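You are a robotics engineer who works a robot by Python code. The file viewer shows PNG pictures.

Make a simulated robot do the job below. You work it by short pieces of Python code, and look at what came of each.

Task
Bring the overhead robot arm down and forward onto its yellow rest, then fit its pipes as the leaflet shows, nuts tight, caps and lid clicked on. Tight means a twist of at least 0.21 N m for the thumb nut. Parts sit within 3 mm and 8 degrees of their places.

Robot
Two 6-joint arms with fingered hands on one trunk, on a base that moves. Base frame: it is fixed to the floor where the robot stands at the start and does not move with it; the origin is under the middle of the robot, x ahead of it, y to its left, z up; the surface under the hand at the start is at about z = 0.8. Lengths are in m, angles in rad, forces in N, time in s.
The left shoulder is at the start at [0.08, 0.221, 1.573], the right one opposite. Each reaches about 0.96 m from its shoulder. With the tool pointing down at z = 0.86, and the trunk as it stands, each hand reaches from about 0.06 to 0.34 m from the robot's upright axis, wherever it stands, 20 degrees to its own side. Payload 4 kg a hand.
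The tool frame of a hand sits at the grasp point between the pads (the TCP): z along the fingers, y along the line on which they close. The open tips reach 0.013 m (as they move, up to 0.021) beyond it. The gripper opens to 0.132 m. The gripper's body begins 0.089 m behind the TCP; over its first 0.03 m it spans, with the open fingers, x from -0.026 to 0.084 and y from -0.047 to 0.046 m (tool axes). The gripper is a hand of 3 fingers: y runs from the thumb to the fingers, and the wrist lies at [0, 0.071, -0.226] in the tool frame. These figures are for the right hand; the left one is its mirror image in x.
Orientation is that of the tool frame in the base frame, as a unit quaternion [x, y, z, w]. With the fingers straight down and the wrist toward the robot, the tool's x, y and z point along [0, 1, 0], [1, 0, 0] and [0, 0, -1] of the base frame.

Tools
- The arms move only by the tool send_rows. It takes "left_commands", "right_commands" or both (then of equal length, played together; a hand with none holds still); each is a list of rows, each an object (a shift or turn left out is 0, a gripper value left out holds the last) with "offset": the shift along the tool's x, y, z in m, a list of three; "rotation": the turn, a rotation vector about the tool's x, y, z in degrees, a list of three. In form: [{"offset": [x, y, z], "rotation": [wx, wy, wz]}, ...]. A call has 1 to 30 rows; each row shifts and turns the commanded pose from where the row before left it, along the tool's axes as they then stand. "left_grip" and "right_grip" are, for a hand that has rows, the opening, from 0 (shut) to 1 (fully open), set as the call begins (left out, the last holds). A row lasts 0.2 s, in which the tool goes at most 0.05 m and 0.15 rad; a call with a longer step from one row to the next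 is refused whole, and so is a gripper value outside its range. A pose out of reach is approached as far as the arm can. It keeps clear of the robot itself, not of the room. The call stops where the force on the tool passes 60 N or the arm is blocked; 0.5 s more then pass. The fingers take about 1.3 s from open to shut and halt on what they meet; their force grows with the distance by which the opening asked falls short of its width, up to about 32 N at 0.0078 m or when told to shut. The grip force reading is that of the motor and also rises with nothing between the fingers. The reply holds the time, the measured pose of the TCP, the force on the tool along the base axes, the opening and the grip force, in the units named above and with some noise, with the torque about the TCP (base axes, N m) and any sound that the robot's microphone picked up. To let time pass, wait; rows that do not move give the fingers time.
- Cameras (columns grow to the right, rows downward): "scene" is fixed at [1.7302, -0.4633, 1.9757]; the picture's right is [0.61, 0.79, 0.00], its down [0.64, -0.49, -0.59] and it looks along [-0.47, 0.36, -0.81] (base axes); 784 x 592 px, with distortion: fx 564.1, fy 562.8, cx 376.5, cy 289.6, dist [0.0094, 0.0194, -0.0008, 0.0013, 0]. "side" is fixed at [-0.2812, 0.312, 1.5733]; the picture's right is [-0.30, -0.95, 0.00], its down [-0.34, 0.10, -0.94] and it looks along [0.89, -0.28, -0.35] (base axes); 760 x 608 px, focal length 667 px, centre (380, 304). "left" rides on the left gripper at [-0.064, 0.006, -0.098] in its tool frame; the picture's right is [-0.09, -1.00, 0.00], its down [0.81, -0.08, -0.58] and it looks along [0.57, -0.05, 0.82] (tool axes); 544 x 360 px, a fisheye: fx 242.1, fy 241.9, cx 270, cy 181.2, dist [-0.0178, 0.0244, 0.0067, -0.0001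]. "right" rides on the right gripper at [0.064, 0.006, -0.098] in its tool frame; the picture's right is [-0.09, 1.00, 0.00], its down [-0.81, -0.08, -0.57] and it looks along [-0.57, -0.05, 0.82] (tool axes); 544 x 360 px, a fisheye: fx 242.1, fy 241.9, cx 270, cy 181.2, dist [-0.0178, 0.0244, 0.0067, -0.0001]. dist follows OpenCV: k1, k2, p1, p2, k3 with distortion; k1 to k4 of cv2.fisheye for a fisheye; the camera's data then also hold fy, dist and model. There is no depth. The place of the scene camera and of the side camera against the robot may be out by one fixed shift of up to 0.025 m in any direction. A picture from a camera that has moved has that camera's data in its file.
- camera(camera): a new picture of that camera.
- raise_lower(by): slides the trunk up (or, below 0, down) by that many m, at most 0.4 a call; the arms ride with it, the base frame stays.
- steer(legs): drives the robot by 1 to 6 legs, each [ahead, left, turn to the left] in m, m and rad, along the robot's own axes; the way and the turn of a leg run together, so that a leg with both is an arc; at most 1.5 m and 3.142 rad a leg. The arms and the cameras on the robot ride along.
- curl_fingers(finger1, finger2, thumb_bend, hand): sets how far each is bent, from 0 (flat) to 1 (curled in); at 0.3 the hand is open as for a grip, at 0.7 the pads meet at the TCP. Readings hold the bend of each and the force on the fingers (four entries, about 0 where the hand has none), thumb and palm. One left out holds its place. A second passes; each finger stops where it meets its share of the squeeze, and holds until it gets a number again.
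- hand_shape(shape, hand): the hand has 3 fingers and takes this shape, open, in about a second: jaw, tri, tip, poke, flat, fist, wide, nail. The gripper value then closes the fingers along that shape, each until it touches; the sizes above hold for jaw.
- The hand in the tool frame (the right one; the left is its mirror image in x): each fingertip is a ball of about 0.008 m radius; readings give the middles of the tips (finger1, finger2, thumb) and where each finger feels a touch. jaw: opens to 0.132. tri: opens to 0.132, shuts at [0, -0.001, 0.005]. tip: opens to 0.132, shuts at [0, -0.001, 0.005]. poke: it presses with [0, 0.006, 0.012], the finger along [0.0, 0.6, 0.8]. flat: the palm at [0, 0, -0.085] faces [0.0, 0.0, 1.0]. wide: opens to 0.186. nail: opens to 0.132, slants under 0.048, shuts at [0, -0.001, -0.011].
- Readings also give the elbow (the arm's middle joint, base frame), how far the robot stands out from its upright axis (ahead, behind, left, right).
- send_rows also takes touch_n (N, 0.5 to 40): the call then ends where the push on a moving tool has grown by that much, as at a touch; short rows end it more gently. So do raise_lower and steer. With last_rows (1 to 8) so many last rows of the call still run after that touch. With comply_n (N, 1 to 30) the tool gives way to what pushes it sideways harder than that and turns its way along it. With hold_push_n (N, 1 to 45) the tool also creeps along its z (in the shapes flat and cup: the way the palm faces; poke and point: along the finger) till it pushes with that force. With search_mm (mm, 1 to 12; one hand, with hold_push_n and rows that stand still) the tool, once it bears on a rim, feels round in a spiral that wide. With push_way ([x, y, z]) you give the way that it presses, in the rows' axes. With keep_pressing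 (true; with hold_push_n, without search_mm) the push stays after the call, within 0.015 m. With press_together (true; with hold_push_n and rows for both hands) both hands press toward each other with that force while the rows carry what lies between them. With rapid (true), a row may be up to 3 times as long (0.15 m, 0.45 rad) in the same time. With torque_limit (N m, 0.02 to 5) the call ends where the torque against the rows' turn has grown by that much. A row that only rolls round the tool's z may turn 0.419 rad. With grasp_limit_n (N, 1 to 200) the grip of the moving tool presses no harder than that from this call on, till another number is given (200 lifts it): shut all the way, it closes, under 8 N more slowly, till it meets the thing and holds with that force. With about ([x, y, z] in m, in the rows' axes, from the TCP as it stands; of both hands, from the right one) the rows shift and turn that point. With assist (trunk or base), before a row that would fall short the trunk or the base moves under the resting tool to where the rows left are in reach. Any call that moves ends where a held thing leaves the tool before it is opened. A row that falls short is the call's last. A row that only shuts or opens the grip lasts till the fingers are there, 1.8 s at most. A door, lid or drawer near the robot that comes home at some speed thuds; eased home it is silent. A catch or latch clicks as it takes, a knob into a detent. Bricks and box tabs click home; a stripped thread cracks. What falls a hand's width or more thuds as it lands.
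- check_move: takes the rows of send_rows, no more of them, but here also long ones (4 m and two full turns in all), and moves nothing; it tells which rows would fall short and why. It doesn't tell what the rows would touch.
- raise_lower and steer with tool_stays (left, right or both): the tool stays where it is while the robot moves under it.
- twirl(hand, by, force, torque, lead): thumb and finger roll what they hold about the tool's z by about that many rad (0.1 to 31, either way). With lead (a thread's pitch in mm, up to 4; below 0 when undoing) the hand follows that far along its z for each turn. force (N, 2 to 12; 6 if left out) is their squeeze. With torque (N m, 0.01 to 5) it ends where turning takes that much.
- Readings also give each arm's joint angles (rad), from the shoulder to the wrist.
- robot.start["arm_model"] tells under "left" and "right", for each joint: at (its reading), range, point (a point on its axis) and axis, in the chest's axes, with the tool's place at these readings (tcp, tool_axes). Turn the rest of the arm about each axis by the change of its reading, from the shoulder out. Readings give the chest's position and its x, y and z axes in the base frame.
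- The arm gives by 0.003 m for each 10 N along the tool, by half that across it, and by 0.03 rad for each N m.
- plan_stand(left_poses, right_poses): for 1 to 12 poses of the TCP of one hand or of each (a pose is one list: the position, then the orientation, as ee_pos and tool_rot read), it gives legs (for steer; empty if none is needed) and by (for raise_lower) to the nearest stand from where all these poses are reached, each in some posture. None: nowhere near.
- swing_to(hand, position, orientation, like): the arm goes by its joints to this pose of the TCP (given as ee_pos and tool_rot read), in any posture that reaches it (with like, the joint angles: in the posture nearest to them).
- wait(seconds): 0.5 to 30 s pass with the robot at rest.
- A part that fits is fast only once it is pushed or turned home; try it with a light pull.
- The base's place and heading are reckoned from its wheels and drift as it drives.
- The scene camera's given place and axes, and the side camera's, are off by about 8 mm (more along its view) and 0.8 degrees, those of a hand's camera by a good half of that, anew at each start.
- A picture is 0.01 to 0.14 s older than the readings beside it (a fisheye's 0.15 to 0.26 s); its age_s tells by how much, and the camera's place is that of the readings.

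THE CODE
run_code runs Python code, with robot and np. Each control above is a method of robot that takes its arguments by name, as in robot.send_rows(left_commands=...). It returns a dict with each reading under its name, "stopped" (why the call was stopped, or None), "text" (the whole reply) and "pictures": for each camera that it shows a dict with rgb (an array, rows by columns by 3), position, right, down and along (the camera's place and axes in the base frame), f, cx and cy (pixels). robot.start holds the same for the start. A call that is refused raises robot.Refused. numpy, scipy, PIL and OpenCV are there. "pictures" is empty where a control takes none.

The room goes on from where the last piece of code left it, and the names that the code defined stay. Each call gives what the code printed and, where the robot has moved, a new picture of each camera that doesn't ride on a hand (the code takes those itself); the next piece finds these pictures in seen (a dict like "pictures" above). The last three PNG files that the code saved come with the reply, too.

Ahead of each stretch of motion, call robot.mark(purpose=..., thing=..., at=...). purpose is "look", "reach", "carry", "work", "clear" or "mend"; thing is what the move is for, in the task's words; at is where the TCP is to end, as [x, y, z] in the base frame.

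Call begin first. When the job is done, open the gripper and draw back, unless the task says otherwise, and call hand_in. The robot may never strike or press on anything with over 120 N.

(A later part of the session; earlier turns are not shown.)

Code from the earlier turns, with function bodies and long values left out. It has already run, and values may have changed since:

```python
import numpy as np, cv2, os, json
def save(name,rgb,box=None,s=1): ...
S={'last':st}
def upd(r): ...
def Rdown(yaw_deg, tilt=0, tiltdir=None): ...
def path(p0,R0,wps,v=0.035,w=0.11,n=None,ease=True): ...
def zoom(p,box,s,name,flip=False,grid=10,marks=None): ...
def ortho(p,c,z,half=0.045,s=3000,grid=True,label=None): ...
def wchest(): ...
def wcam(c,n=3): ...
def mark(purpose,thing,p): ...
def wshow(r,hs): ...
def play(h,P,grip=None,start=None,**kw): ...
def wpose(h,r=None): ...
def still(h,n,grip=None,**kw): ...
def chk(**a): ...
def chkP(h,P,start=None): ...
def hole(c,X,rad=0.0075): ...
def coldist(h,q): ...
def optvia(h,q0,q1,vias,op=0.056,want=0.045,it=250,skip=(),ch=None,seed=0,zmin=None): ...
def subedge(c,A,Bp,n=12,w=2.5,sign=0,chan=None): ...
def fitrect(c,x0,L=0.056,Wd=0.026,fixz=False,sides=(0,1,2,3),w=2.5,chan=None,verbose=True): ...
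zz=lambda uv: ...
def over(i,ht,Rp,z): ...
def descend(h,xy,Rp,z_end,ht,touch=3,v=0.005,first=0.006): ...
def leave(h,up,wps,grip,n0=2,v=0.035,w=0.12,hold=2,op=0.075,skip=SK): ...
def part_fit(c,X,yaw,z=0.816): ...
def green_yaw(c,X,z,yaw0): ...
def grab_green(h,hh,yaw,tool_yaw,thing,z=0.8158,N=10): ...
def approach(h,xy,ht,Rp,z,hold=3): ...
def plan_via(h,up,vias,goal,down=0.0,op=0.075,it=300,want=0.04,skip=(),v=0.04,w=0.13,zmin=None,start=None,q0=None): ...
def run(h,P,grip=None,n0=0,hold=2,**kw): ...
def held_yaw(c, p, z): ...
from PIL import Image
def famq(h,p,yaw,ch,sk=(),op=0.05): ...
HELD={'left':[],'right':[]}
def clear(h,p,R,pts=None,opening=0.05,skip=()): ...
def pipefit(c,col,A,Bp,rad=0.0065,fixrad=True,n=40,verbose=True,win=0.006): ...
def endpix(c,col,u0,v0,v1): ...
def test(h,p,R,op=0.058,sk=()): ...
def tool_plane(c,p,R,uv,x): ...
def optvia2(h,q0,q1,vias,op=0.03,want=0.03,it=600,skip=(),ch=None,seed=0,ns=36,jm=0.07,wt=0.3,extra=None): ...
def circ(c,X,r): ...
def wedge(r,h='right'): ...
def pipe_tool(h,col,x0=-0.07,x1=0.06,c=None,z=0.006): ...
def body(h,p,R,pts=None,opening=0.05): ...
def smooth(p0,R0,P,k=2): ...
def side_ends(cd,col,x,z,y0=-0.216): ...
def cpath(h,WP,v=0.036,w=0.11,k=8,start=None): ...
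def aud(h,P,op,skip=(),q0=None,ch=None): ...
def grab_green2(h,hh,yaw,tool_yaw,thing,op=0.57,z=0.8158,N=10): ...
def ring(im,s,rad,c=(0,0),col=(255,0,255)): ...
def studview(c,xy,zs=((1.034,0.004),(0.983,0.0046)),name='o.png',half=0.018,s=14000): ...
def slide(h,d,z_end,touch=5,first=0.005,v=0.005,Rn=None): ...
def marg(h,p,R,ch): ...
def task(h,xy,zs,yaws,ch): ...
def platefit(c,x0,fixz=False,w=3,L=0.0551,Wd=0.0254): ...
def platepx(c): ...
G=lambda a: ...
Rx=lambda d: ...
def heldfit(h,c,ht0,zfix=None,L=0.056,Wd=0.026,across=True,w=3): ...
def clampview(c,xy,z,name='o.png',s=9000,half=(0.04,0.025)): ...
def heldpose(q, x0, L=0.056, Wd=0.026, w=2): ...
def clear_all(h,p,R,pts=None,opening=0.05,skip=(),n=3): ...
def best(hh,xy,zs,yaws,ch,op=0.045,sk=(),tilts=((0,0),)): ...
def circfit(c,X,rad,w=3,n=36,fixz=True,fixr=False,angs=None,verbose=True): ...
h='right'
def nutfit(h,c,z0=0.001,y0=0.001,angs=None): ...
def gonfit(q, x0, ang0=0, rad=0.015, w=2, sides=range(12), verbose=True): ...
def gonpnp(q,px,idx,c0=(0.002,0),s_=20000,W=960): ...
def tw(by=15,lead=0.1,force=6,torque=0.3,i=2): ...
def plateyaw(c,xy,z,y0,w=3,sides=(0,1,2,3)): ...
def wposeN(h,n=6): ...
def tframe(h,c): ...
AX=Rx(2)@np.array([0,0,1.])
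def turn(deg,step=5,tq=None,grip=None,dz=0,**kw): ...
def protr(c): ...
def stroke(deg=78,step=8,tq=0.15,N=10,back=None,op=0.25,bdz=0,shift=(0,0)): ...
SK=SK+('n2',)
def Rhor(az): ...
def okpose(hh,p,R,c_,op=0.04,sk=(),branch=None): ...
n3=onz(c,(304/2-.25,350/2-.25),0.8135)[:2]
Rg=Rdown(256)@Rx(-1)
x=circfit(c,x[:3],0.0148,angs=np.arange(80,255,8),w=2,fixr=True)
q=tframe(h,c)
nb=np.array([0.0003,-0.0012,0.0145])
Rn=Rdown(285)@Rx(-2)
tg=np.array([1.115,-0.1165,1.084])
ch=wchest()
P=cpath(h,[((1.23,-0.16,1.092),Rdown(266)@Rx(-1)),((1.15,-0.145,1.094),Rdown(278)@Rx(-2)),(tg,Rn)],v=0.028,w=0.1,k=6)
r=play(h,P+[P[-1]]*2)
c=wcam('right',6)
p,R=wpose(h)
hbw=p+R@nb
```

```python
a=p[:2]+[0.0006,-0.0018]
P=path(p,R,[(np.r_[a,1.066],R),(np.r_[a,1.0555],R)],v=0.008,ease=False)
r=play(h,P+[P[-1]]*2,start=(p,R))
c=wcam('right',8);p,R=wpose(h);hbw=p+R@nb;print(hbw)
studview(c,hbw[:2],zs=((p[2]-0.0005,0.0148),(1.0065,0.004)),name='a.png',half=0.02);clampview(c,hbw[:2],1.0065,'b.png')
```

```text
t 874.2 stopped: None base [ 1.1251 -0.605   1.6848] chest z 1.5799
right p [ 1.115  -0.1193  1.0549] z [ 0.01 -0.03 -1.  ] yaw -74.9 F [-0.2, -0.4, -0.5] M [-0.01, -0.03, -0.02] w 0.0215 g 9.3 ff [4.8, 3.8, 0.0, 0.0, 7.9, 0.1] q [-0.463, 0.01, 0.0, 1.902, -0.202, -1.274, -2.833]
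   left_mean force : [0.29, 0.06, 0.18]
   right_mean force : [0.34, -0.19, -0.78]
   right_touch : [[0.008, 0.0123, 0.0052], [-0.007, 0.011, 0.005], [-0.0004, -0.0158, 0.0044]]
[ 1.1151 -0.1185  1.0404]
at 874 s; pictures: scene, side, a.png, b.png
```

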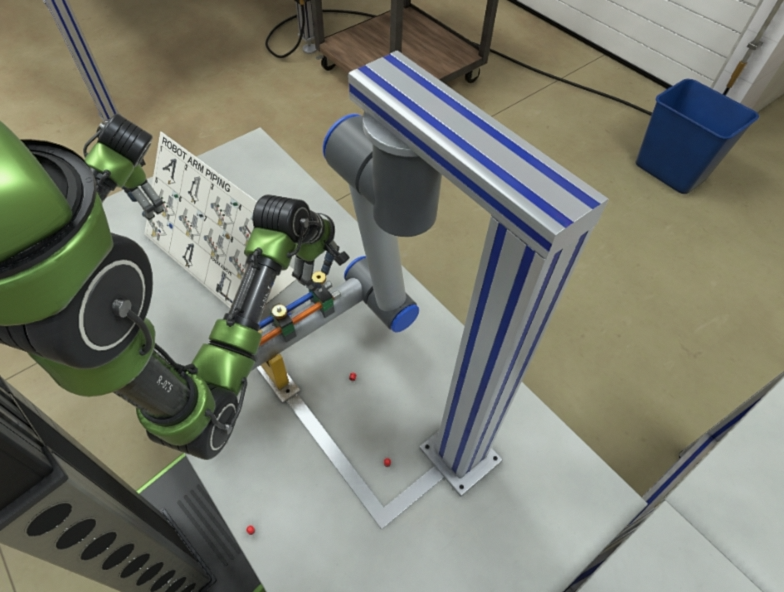

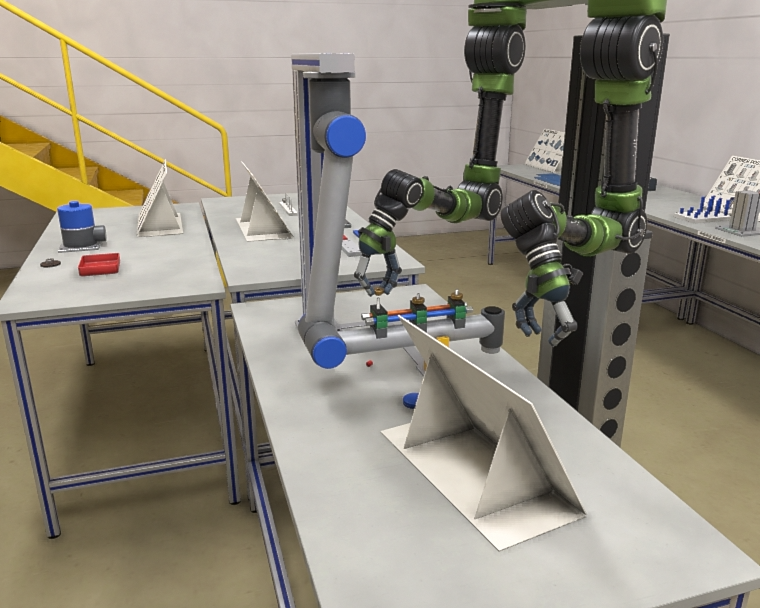

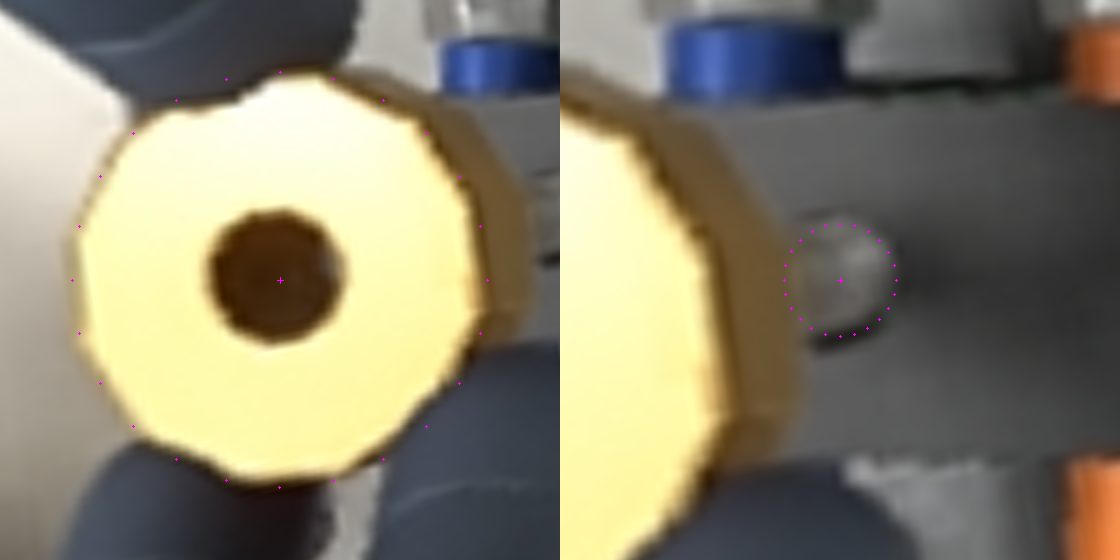

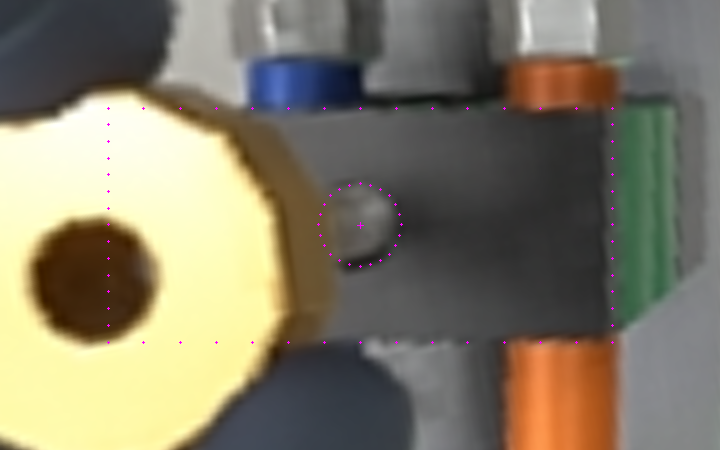

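```python
a=p[:2]+[0.0002,0.0002]
P=path(p,R,[(np.r_[a,1.045],R)],v=0.002,ease=False);P+=path(*P[-1],[(np.r_[a,1.029],R)],v=0.004,ease=False);P+=path(*P[-1],[(np.r_[a,1.022],R)],v=0.0015,ease=False)
r=play(h,P,start=(p,R),touch_n=4)
c=wcam('right',6);Image.fromarray(protr(c)).save('a.png')
sd=wcam('side',6);save('c.png',sd['rgb'],(340,250,420,340),10)
```

```text
t 877.6 stopped: stopped in row 14 (right hand): the force on the tool changed by as much as was asked; the commanded pose now lies on the row's line, as far along as the tool got base [ 1.1251 -0.605   1.6848] chest z 1.5793
right p [ 1.1153 -0.1185  1.027 ] z [ 0.011 -0.032 -0.999] yaw -75.0 F [-0.8, -0.8, 0.4] M [-0.03, -0.01, 0.01] w 0.0215 g 9.2 ff [5.3, 5.5, 0.0, 0.1, 7.5, 0.0] q [-0.464, 0.0, 0.0, 1.831, -0.208, -1.196, -2.815]
   right_touch : [[0.0075, 0.0122, 0.0052], [-0.0064, 0.0119, 0.0049], [-0.0001, -0.0137, 0.0039]]
   stopped in row 14 (right hand) : the force on the tool changed by as much as was asked; the commanded pose now lies on the row's line, as far along as the tool got
at 878 s; pictures: scene, side, a.png, c.png
```

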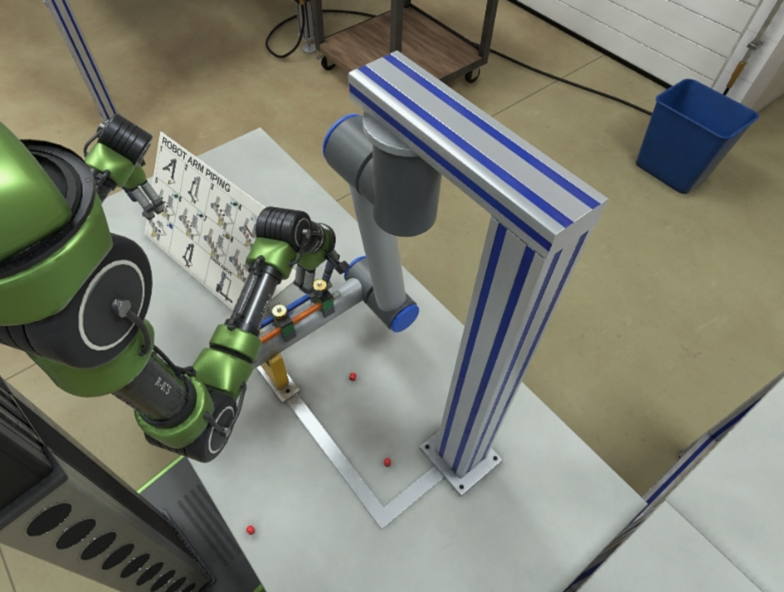

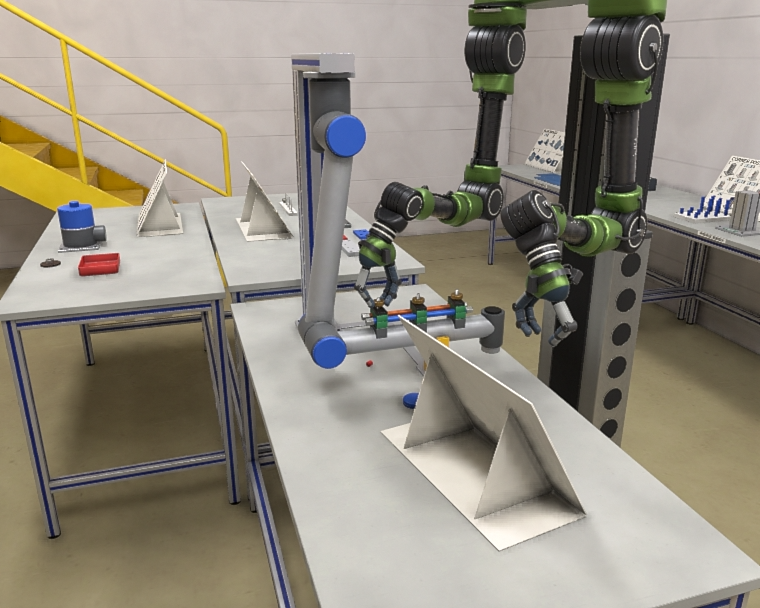

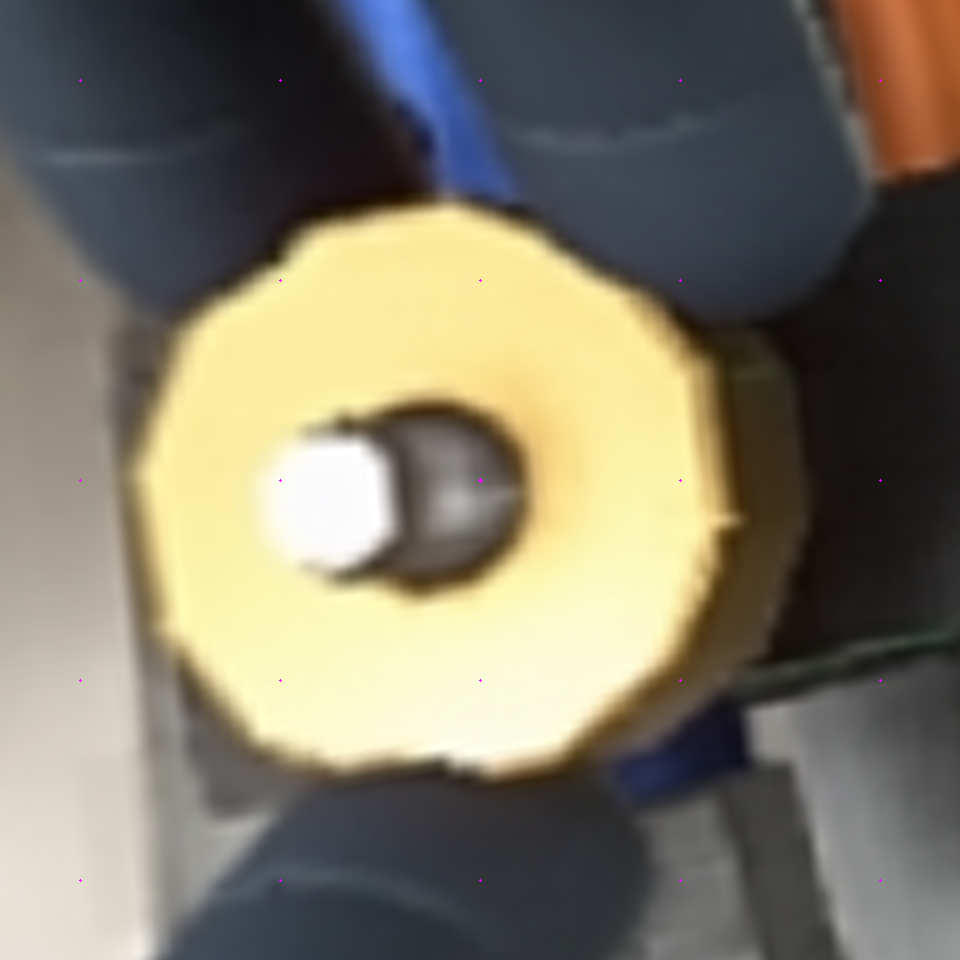

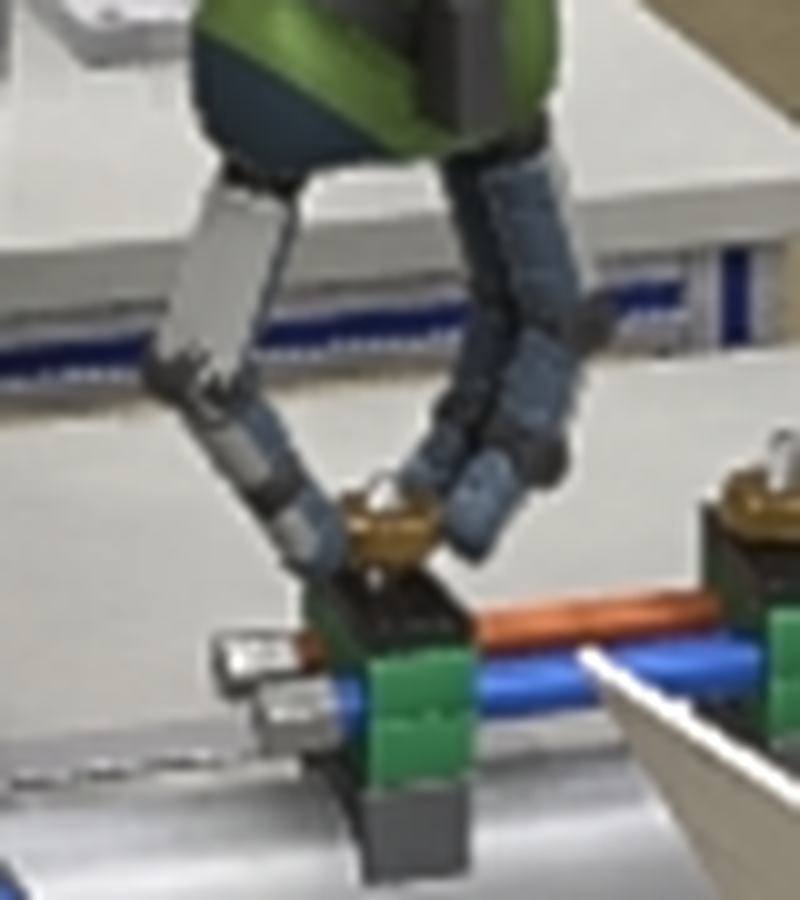

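```python
p,R=wpose(h);mark('work','thumb nut on stud 1',p+[0,0,-0.004]);ABOUT=[-0.0005,-0.0008,0.005]
assert chk(right_commands=[{'rotation':(AX*8).tolist()}]*10)
r=turn(80,8,0.15)
for k in range(1,13):
    if r['stopped'] or abs(r['right_moment'][2])>0.1 or np.linalg.norm(r['right_contact_force'])>10: break
    r=stroke(deg=80,N=12,bdz=0.0008 if k%3==0 else 0)
c=wcam('right',6);Image.fromarray(protr(c)).save('a.png');p,R=wpose(h);clampview(c,p[:2],1.007,'b.png',half=(0.04,0.035));print(k,p,R[:,2])
```

```text
t 880.1 stopped: None base [ 1.1251 -0.605   1.6848] chest z 1.5784
right p [ 1.1147 -0.1171  1.0259] z [-0.031 -0.014 -0.999] yaw -155.2 F [-0.9, 4.1, -0.9] M [0.06, -0.01, 0.01] w 0.0223 g 9.1 ff [4.5, 5.6, 0.0, 0.0, 8.2, 0.0] q [-0.56, 0.185, 0.0, 1.607, -0.682, -1.888, -1.52]
   right_touch : [[0.0072, 0.0102, 0.0053], [-0.0074, 0.0111, 0.0044], [0.0002, -0.0152, 0.0037]]
t 885.4 None z 1.0261 F [-2.6, -0.3, -0.2] Mz 0.01 w 0.0224 touch [[0.0074, 0.0089, 0.0048], [-0.0081, 0.0118, 0.0052], [-0.0008, -0.0142, 0.0032]]
t 890.3 None z 1.0265 F [1.2, 1.9, 0.1] Mz 0.04 w 0.0212 touch [[0.0082, 0.0122, 0.005], [-0.0077, 0.0105, 0.0055], [0.001, -0.0136, 0.0047]]
t 895.2 None z 1.0259 F [-0.4, 0.2, -0.1] Mz 0.03 w 0.0224 touch [[0.0079, 0.0095, 0.0041], [-0.0069, 0.0126, 0.0048], [-0.0005, -0.015, 0.0038]]
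t 900.2 None z 1.0239 F [-0.7, 3.8, 0.2] Mz 0.04 w 0.0211 touch [[0.0096, 0.0119, 0.0047], [-0.0078, 0.0101, 0.0056], [0.0004, -0.0155, 0.0038]]
t 905.2 None z 1.0252 F [-0.2, -2.4, 0.4] Mz 0.04 w 0.0203 touch [[0.0076, 0.0095, 0.0047], [-0.0081, 0.0123, 0.0054], [-0.0001, -0.0151, 0.004]]
t 910.3 None z 1.026 F [2.5, 1.5, -0.2] Mz 0.06 w 0.0223 touch [[0.0081, 0.0121, 0.0047], [-0.0082, 0.0104, 0.0045], [0.0009, -0.0146, 0.0045]]
t 915.2 None z 1.0246 F [0.5, -3.7, 0.0] Mz 0.02 w 0.0217 touch [[0.0073, 0.0091, 0.0057], [-0.008, 0.0106, 0.0048], [-0.0004, -0.016, 0.0027]]
t 920.0 None z 1.0247 F [0.2, -0.1, -0.8] Mz 0.02 w 0.0216 touch [[0.0086, 0.0111, 0.0051], [-0.0085, 0.011, 0.0044], [-0.0006, -0.016, 0.0038]]
t 925.0 None z 1.0225 F [2.0, 2.5, 0.6] Mz 0.04 w 0.0217 touch [[0.0075, 0.0125, 0.0052], [-0.0083, 0.0114, 0.005], [0.0009, -0.0151, 0.0043]]
t 929.9 None z 1.0237 F [-1.4, -2.1, 0.3] Mz 0.06 w 0.0209 touch [[0.0078, 0.0103, 0.0042], [-0.0088, 0.0119, 0.0054], [0.0, -0.0151, 0.0043]]
t 935.1 None z 1.0251 F [-2.0, 0.7, -0.3] Mz 0.03 w 0.0221 touch [[0.0078, 0.0106, 0.005], [-0.007, 0.0124, 0.0048], [-0.0001, -0.0148, 0.0035]]
t 940.1 None z 1.0236 F [-1.3, 4.3, 1.2] Mz 0.05 w 0.0205 touch [[0.0097, 0.0108, 0.0052], [-0.0084, 0.0099, 0.0046], [0.0013, -0.0156, 0.0043]]
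12 [ 1.1133 -0.118   1.0212] [-0.0365 -0.0126 -0.9993]
at 940 s; pictures: scene, side, a.png, b.png
```

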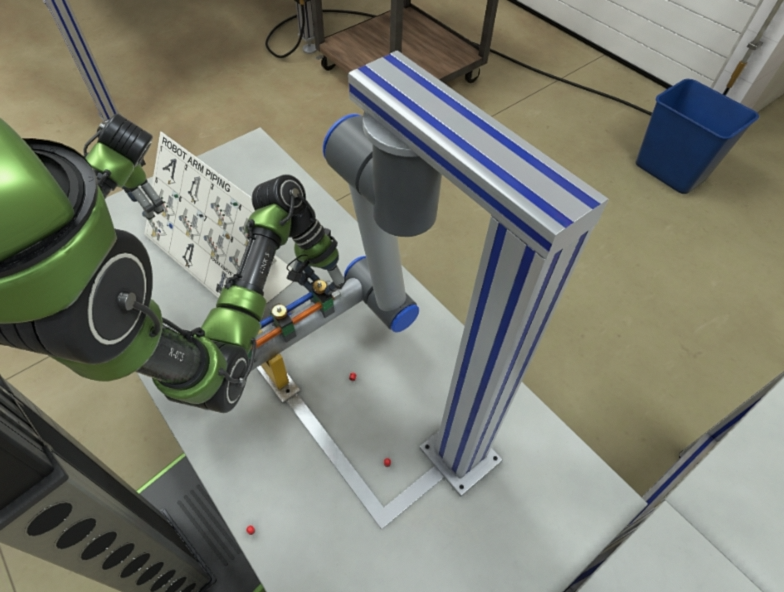

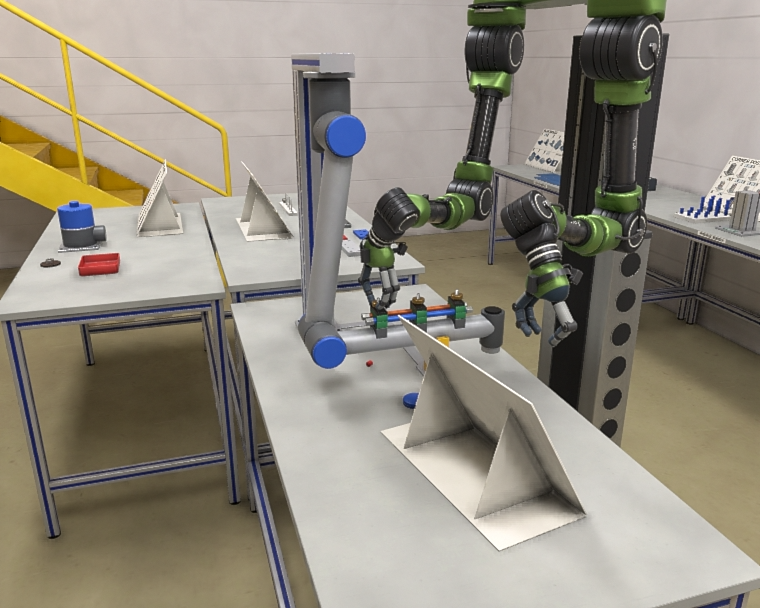

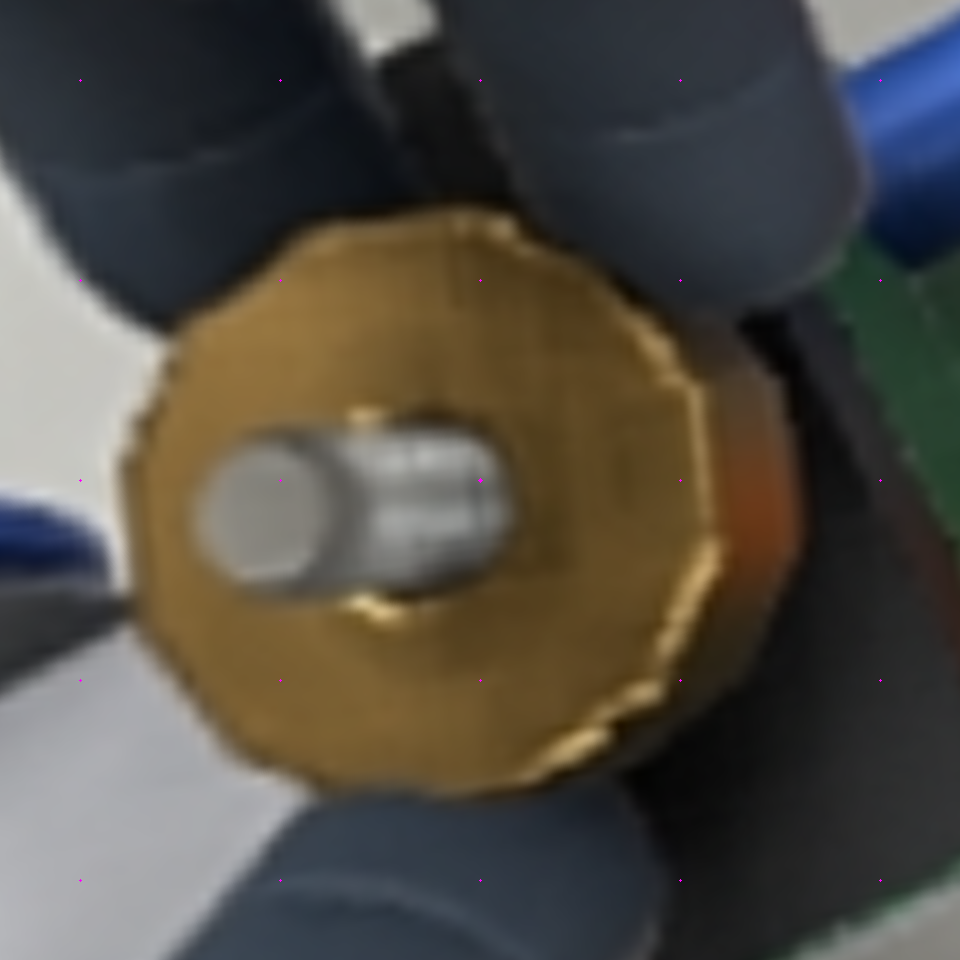

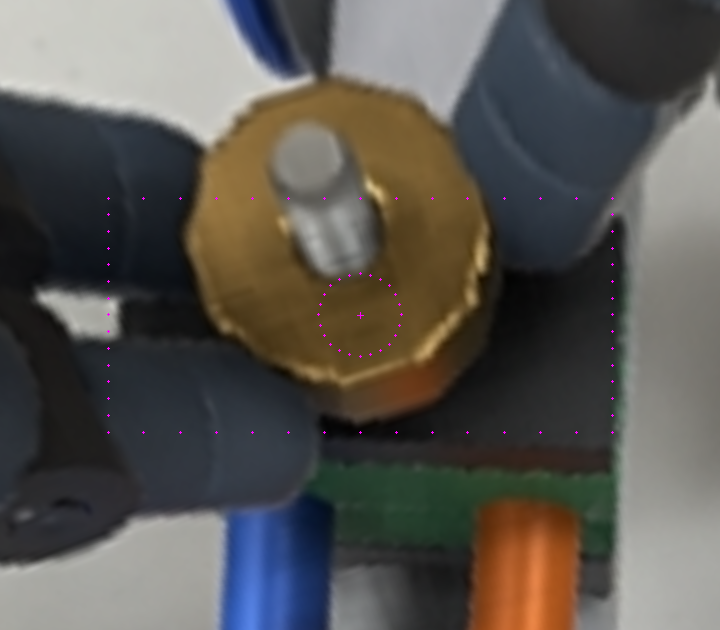

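```python
for k in range(11):
    r=stroke(deg=80,N=14 if k<5 else 22,step=8 if k<5 else 6,tq=0.2 if k<5 else 0.33)
    if r['stopped'] or abs(r['right_moment'][2])>0.11 or np.linalg.norm(r['right_contact_force'])>10: break
r=still(h,1)
c=wcam('right',6);Image.fromarray(protr(c)).save('a.png');p,R=wpose(h);clampview(c,p[:2],1.007,'b.png',half=(0.04,0.035));print(k,p,R[:,2])
```

```text
t 945.5 None z 1.0233 F [0.0, -1.0, -1.0] Mz 0.06 w 0.0208 touch [[0.0075, 0.0097, 0.0052], [-0.0082, 0.0117, 0.005], [-0.0007, -0.0151, 0.0032]]
t 950.7 None z 1.024 F [0.5, 4.2, 0.9] Mz -0.01 w 0.0226 touch [[0.0098, 0.0108, 0.004], [-0.0083, 0.0093, 0.0051], [0.0029, -0.0164, 0.0042]]
t 957.2 None z 1.0223 F [1.0, 0.3, -0.2] Mz 0.05 w 0.0219 touch [[0.0083, 0.0103, 0.0041], [-0.0073, 0.0112, 0.0058], [-0.0004, -0.0154, 0.0041]]
t 962.7 None z 1.0225 F [-1.0, -1.4, -0.6] Mz 0.05 w 0.0213 touch [[0.0082, 0.0088, 0.0046], [-0.01, 0.0111, 0.0055], [-0.001, -0.0157, 0.004]]
t 968.0 None z 1.0246 F [1.2, 0.7, -0.5] Mz 0.07 w 0.0225 touch [[0.0067, 0.0108, 0.0041], [-0.0082, 0.0113, 0.0051], [0.0009, -0.0149, 0.0042]]
t 974.5 None z 1.0224 F [-0.2, -1.0, -0.2] Mz 0.04 w 0.0215 touch [[0.0082, 0.009, 0.0039], [-0.0105, 0.0098, 0.0048], [-0.0014, -0.0162, 0.0035]]
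t 980.3 None z 1.0232 F [-0.9, 2.6, 0.1] Mz 0.06 w 0.0228 touch [[0.0102, 0.0099, 0.0046], [-0.009, 0.0085, 0.0047], [0.0022, -0.0167, 0.003]]
t 986.1 None z 1.0225 F [2.0, 2.0, -0.4] Mz 0.02 w 0.0216 touch [[0.007, 0.0093, 0.0042], [-0.0079, 0.012, 0.0054], [-0.0013, -0.0148, 0.0029]]
t 991.7 None z 1.023 F [3.4, 3.0, 0.0] Mz 0.04 w 0.0214 touch [[0.007, 0.0121, 0.0042], [-0.0081, 0.011, 0.0045], [0.0018, -0.0146, 0.0029]]
t 997.9 None z 1.022 F [-1.4, 0.5, 0.3] Mz 0.13 w 0.0221 touch [[0.008, 0.0083, 0.0044], [-0.0082, 0.0113, 0.0056], [-0.0004, -0.0162, 0.0034]]
t 998.1 stopped: None base [ 1.1251 -0.605   1.6848] chest z 1.5789
right p [ 1.1131 -0.1195  1.0214] z [-0.045 -0.012 -0.999] yaw -154.9 F [-0.1, -1.2, -1.4] M [-0.02, 0.05, 0.09] w 0.0221 g 22.2 ff [12.3, 10.7, 0.0, 0.0, 17.7, 0.1] q [-0.557, 0.176, 0.0, 1.606, -0.67, -1.871, -1.511]
   left_mean force : [0.0, 0.02, -0.32]
   right_mean force : [-1.12, -1.37, 0.15]
   right_touch : [[0.0081, 0.008, 0.0035], [-0.0081, 0.0108, 0.0049], [-0.0003, -0.0162, 0.0025]]
  tips [[0.0124, 0.0115, 0.0034], [-0.0122, 0.0148, 0.0044], [0.0, -0.0214, 0.0028]]
9 [ 1.1131 -0.1195  1.0214] [-0.0448 -0.0124 -0.9989]
at 998 s; pictures: scene, side, a.png, b.png
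```

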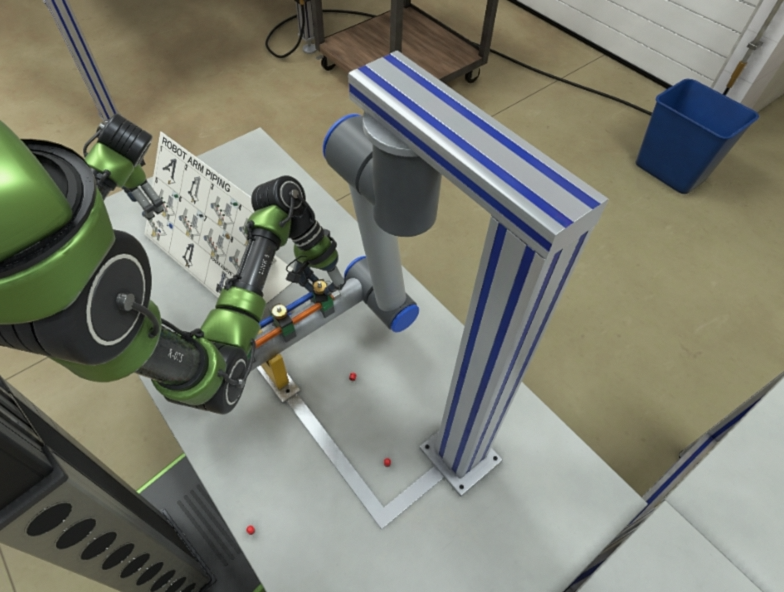

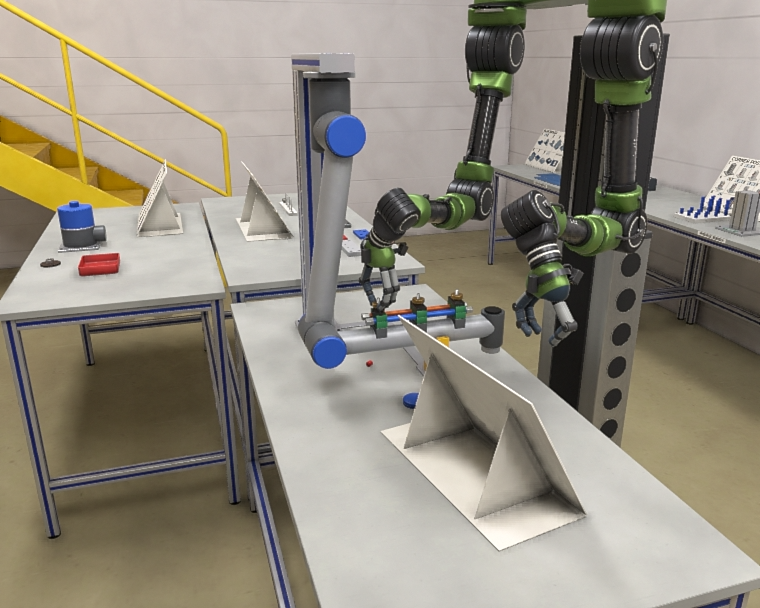

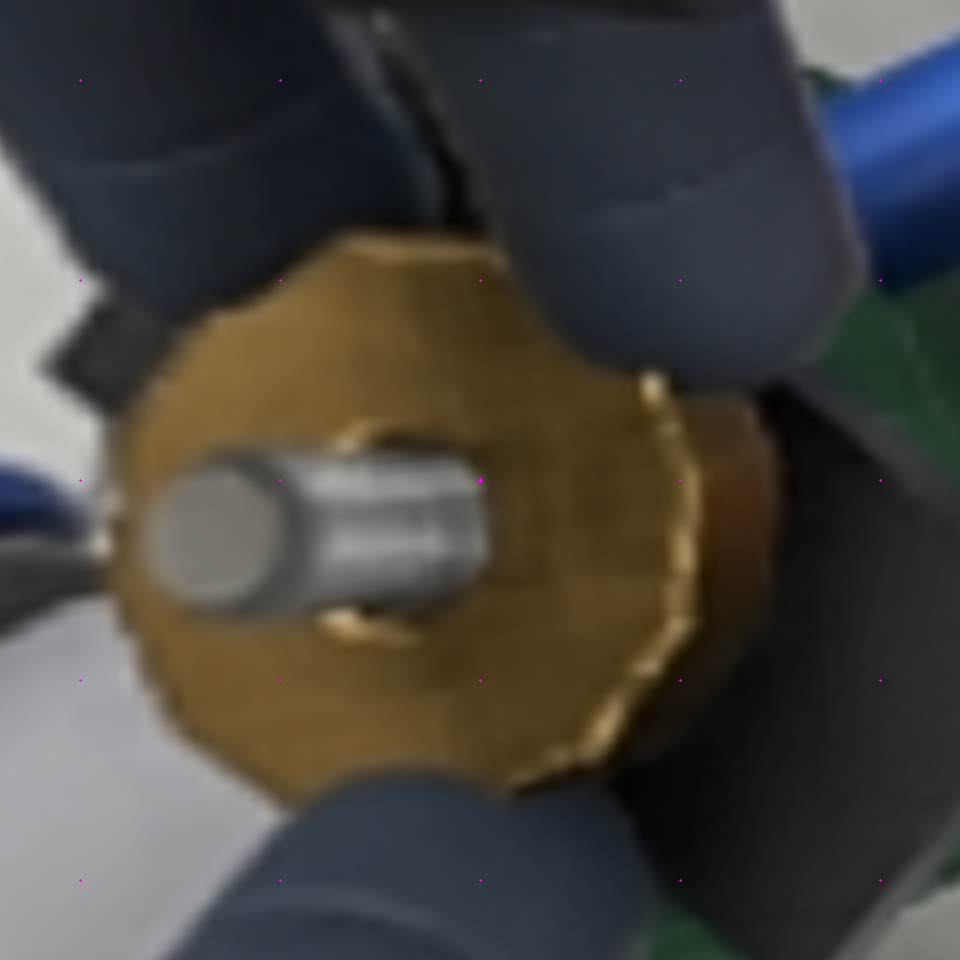

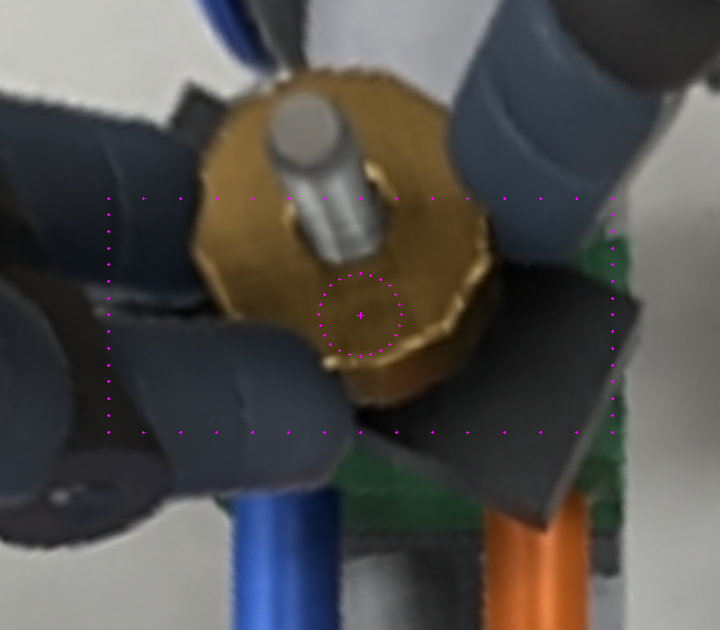

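```python
c=wcam('right');save('a.png',c['rgb'],s=2)
p,R=wpose('right');print(p,R)
cs=wcam('side');zoom(cs,(330,240,510,350),6,'b.png')
im=ortho(c,(1.1148,-0.1185),1.0065,0.045,9000);Image.fromarray(im).save('c.png')
r=S['last'];print({k:v for k,v in r.items() if k.startswith('right')})
```

```text
[ 1.1131 -0.1195  1.0214] [[ 0.424  -0.9046 -0.0448]
 [-0.9056 -0.4239 -0.0124]
 [-0.0077  0.0458 -0.9989]]
{'right_ee_pos': [1.1054, -0.1175, 1.0221], 'right_tool_rot': [0.847, -0.532, -0.016, 0.016], 'right_contact_force': [-0.1, -1.2, -1.4], 'right_mean force': [-1.12, -1.37, 0.15], 'right_moment': [-0.02, 0.05, 0.09], 'right_width': 0.0221, 'right_grasp_force': 22.2, 'right_shape': 'tip', 'right_bend': [0.68, 0.66, 0.61], 'right_finger forces': [12.3, 10.7, 0.0, 0.0, 17.7, 0.1], 'right_fingertips': [[0.0124, 0.0115, 0.0034], [-0.0122, 0.0148, 0.0044], [0.0, -0.0214, 0.0028]], 'right_touch': [[0.0081, 0.008, 0.0035], [-0.0081, 0.0108, 0.0049], [-0.0003, -0.0162, 0.0025]], 'right_joint angles': [-0.557, 0.176, 0.0, 1.606, -0.67, -1.871, -1.511], 'right_elbow': [1.2684, -0.4127, 1.2166], "right joints allow a turn about the tool's z of": [0.175, -1.396]}
at 998 s; pictures: a.png, b.png, c.png
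```

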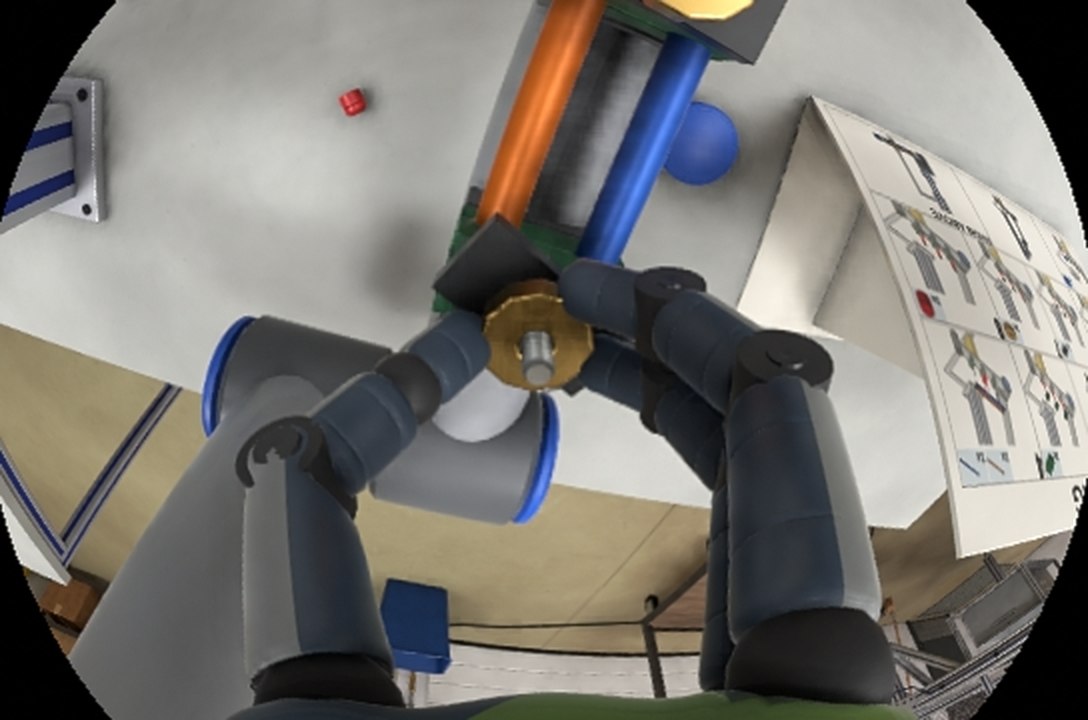

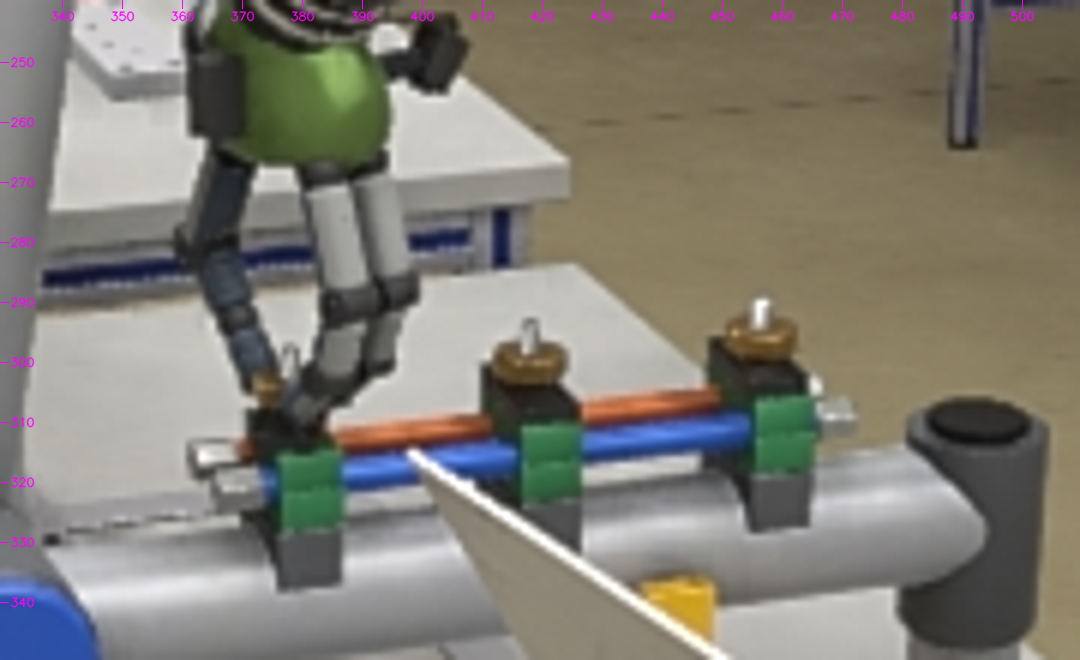

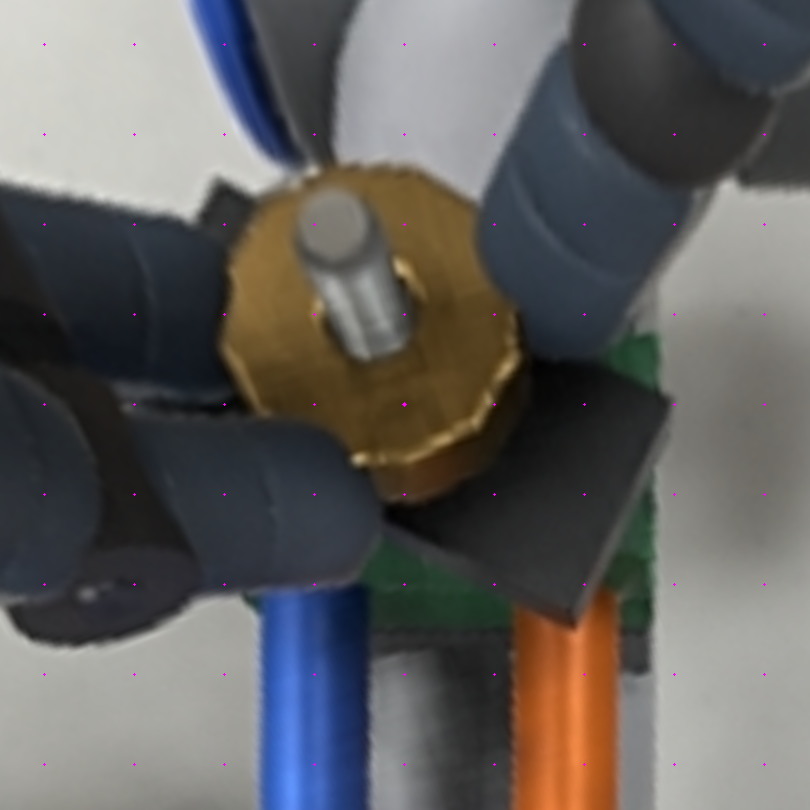

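```python
mark('mend','plate on the back stud',(1.1148,-0.1185,1.021))
r=turn(-45,step=7.5,tq=0.3)
c=wcam('right');print(r['right_fingertips'],r['right_touch'])
im=ortho(c,(1.1148,-0.1185),1.0065,0.045,9000);Image.fromarray(im).save('c.png')
studview(c,(1.1148,-0.1185),((1.0345,0.004),(1.0205,0.0147)),'o.png',half=0.022,s=11000)
```

```text
t 999.9 stopped: None base [ 1.1251 -0.605   1.6848] chest z 1.5803
right p [ 1.115  -0.1198  1.0231] z [-0.023 -0.028 -0.999] yaw -110.2 F [-0.2, -1.4, 0.0] M [-0.03, 0.0, -0.06] w 0.0214 g 15.5 ff [7.6, 10.3, 0.1, 0.0, 13.3, 0.0] q [-0.539, 0.051, 0.0, 1.759, -0.548, -1.428, -2.161]
   right_touch : [[0.0084, 0.0081, 0.0033], [-0.0079, 0.0112, 0.0046], [-0.0007, -0.0166, 0.0028]]
[[0.0123, 0.0136, 0.0052], [-0.0122, 0.0148, 0.0044], [0.0, -0.0214, 0.0028]] [[0.0084, 0.0081, 0.0033], [-0.0079, 0.0112, 0.0046], [-0.0007, -0.0166, 0.0028]]
at 1000 s; pictures: scene, side, c.png, o.png
```

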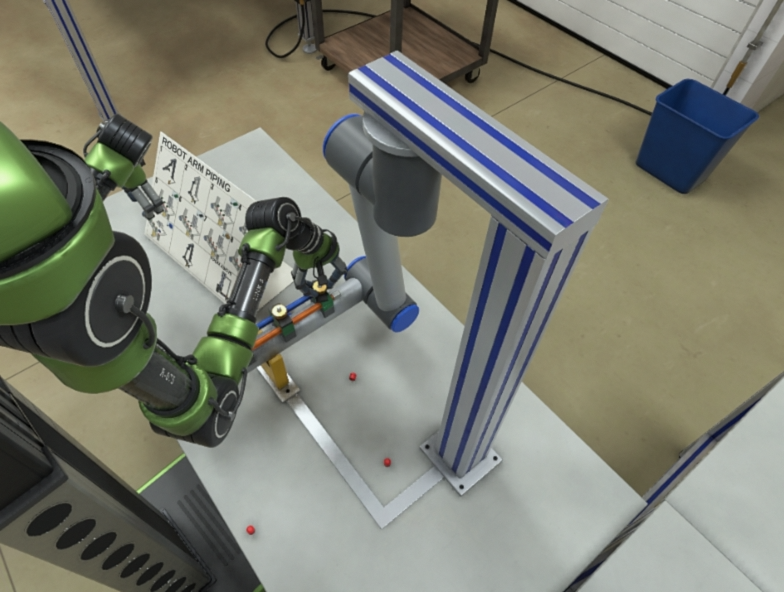

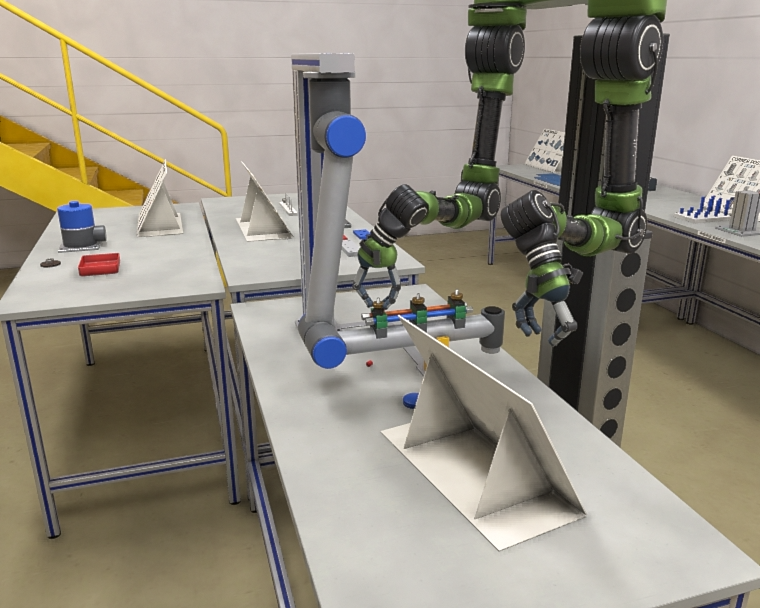

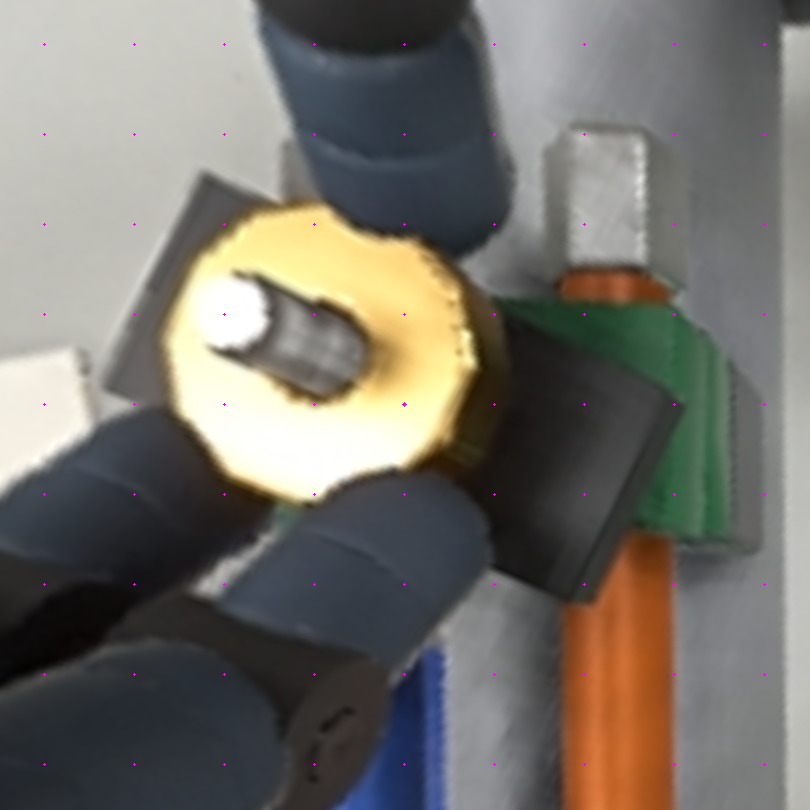

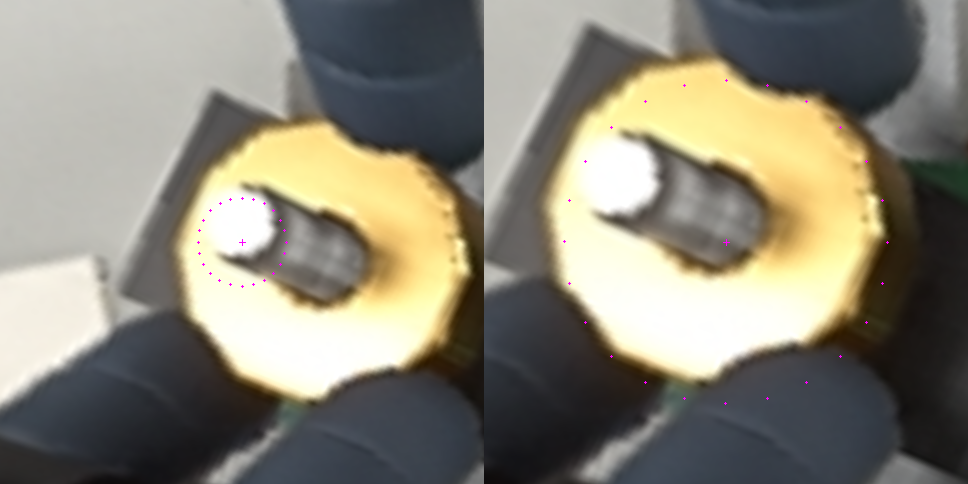

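```python
s1=np.array([1.1142,-0.1170])
p0,R0=wpose('right')
def hp(yaw,z,sh=(0,0)): return (np.r_[s1+np.array(sh),z],Rdown(yaw))
P=[(p0,R0),(p0,R0),hp(253,1.0222),hp(257,1.0205),hp(261,1.019),hp(265,1.0186),hp(269,1.0186),hp(273,1.0186),hp(277,1.0186),hp(281,1.0186),hp(285,1.0186,(0,0.0005)),hp(288,1.0186,(0,0.001))]
P+=[P[-1]]*2
HELD['right']=[]
aud('right',P,0.04,skip=SK if False else ())
print(chkP('right',P))
print(SK if isinstance(SK,(list,tuple,dict)) else type(SK))
```

```text
right 14 clear [9, 9, 10, 10, 10, 10, 10, 10, 10, 9, 8, 7, 7, 7] (0.007, 'fing-p1') ikerr 0.0001 jm 0.13 col 0.19 dq 0.09 qend [-0.45 -0.01  0.    1.8  -0.17 -1.12 -2.87]
True
('s1', 's2', 's3', 'fore', 'c1', 'c2', 'c3', 'orange', 'blue', 'u1', 'u2', 'u3', 'p1', 'p2', 'p3', 'n3', 'n2')
at 1000 s; pictures: scene, side
```

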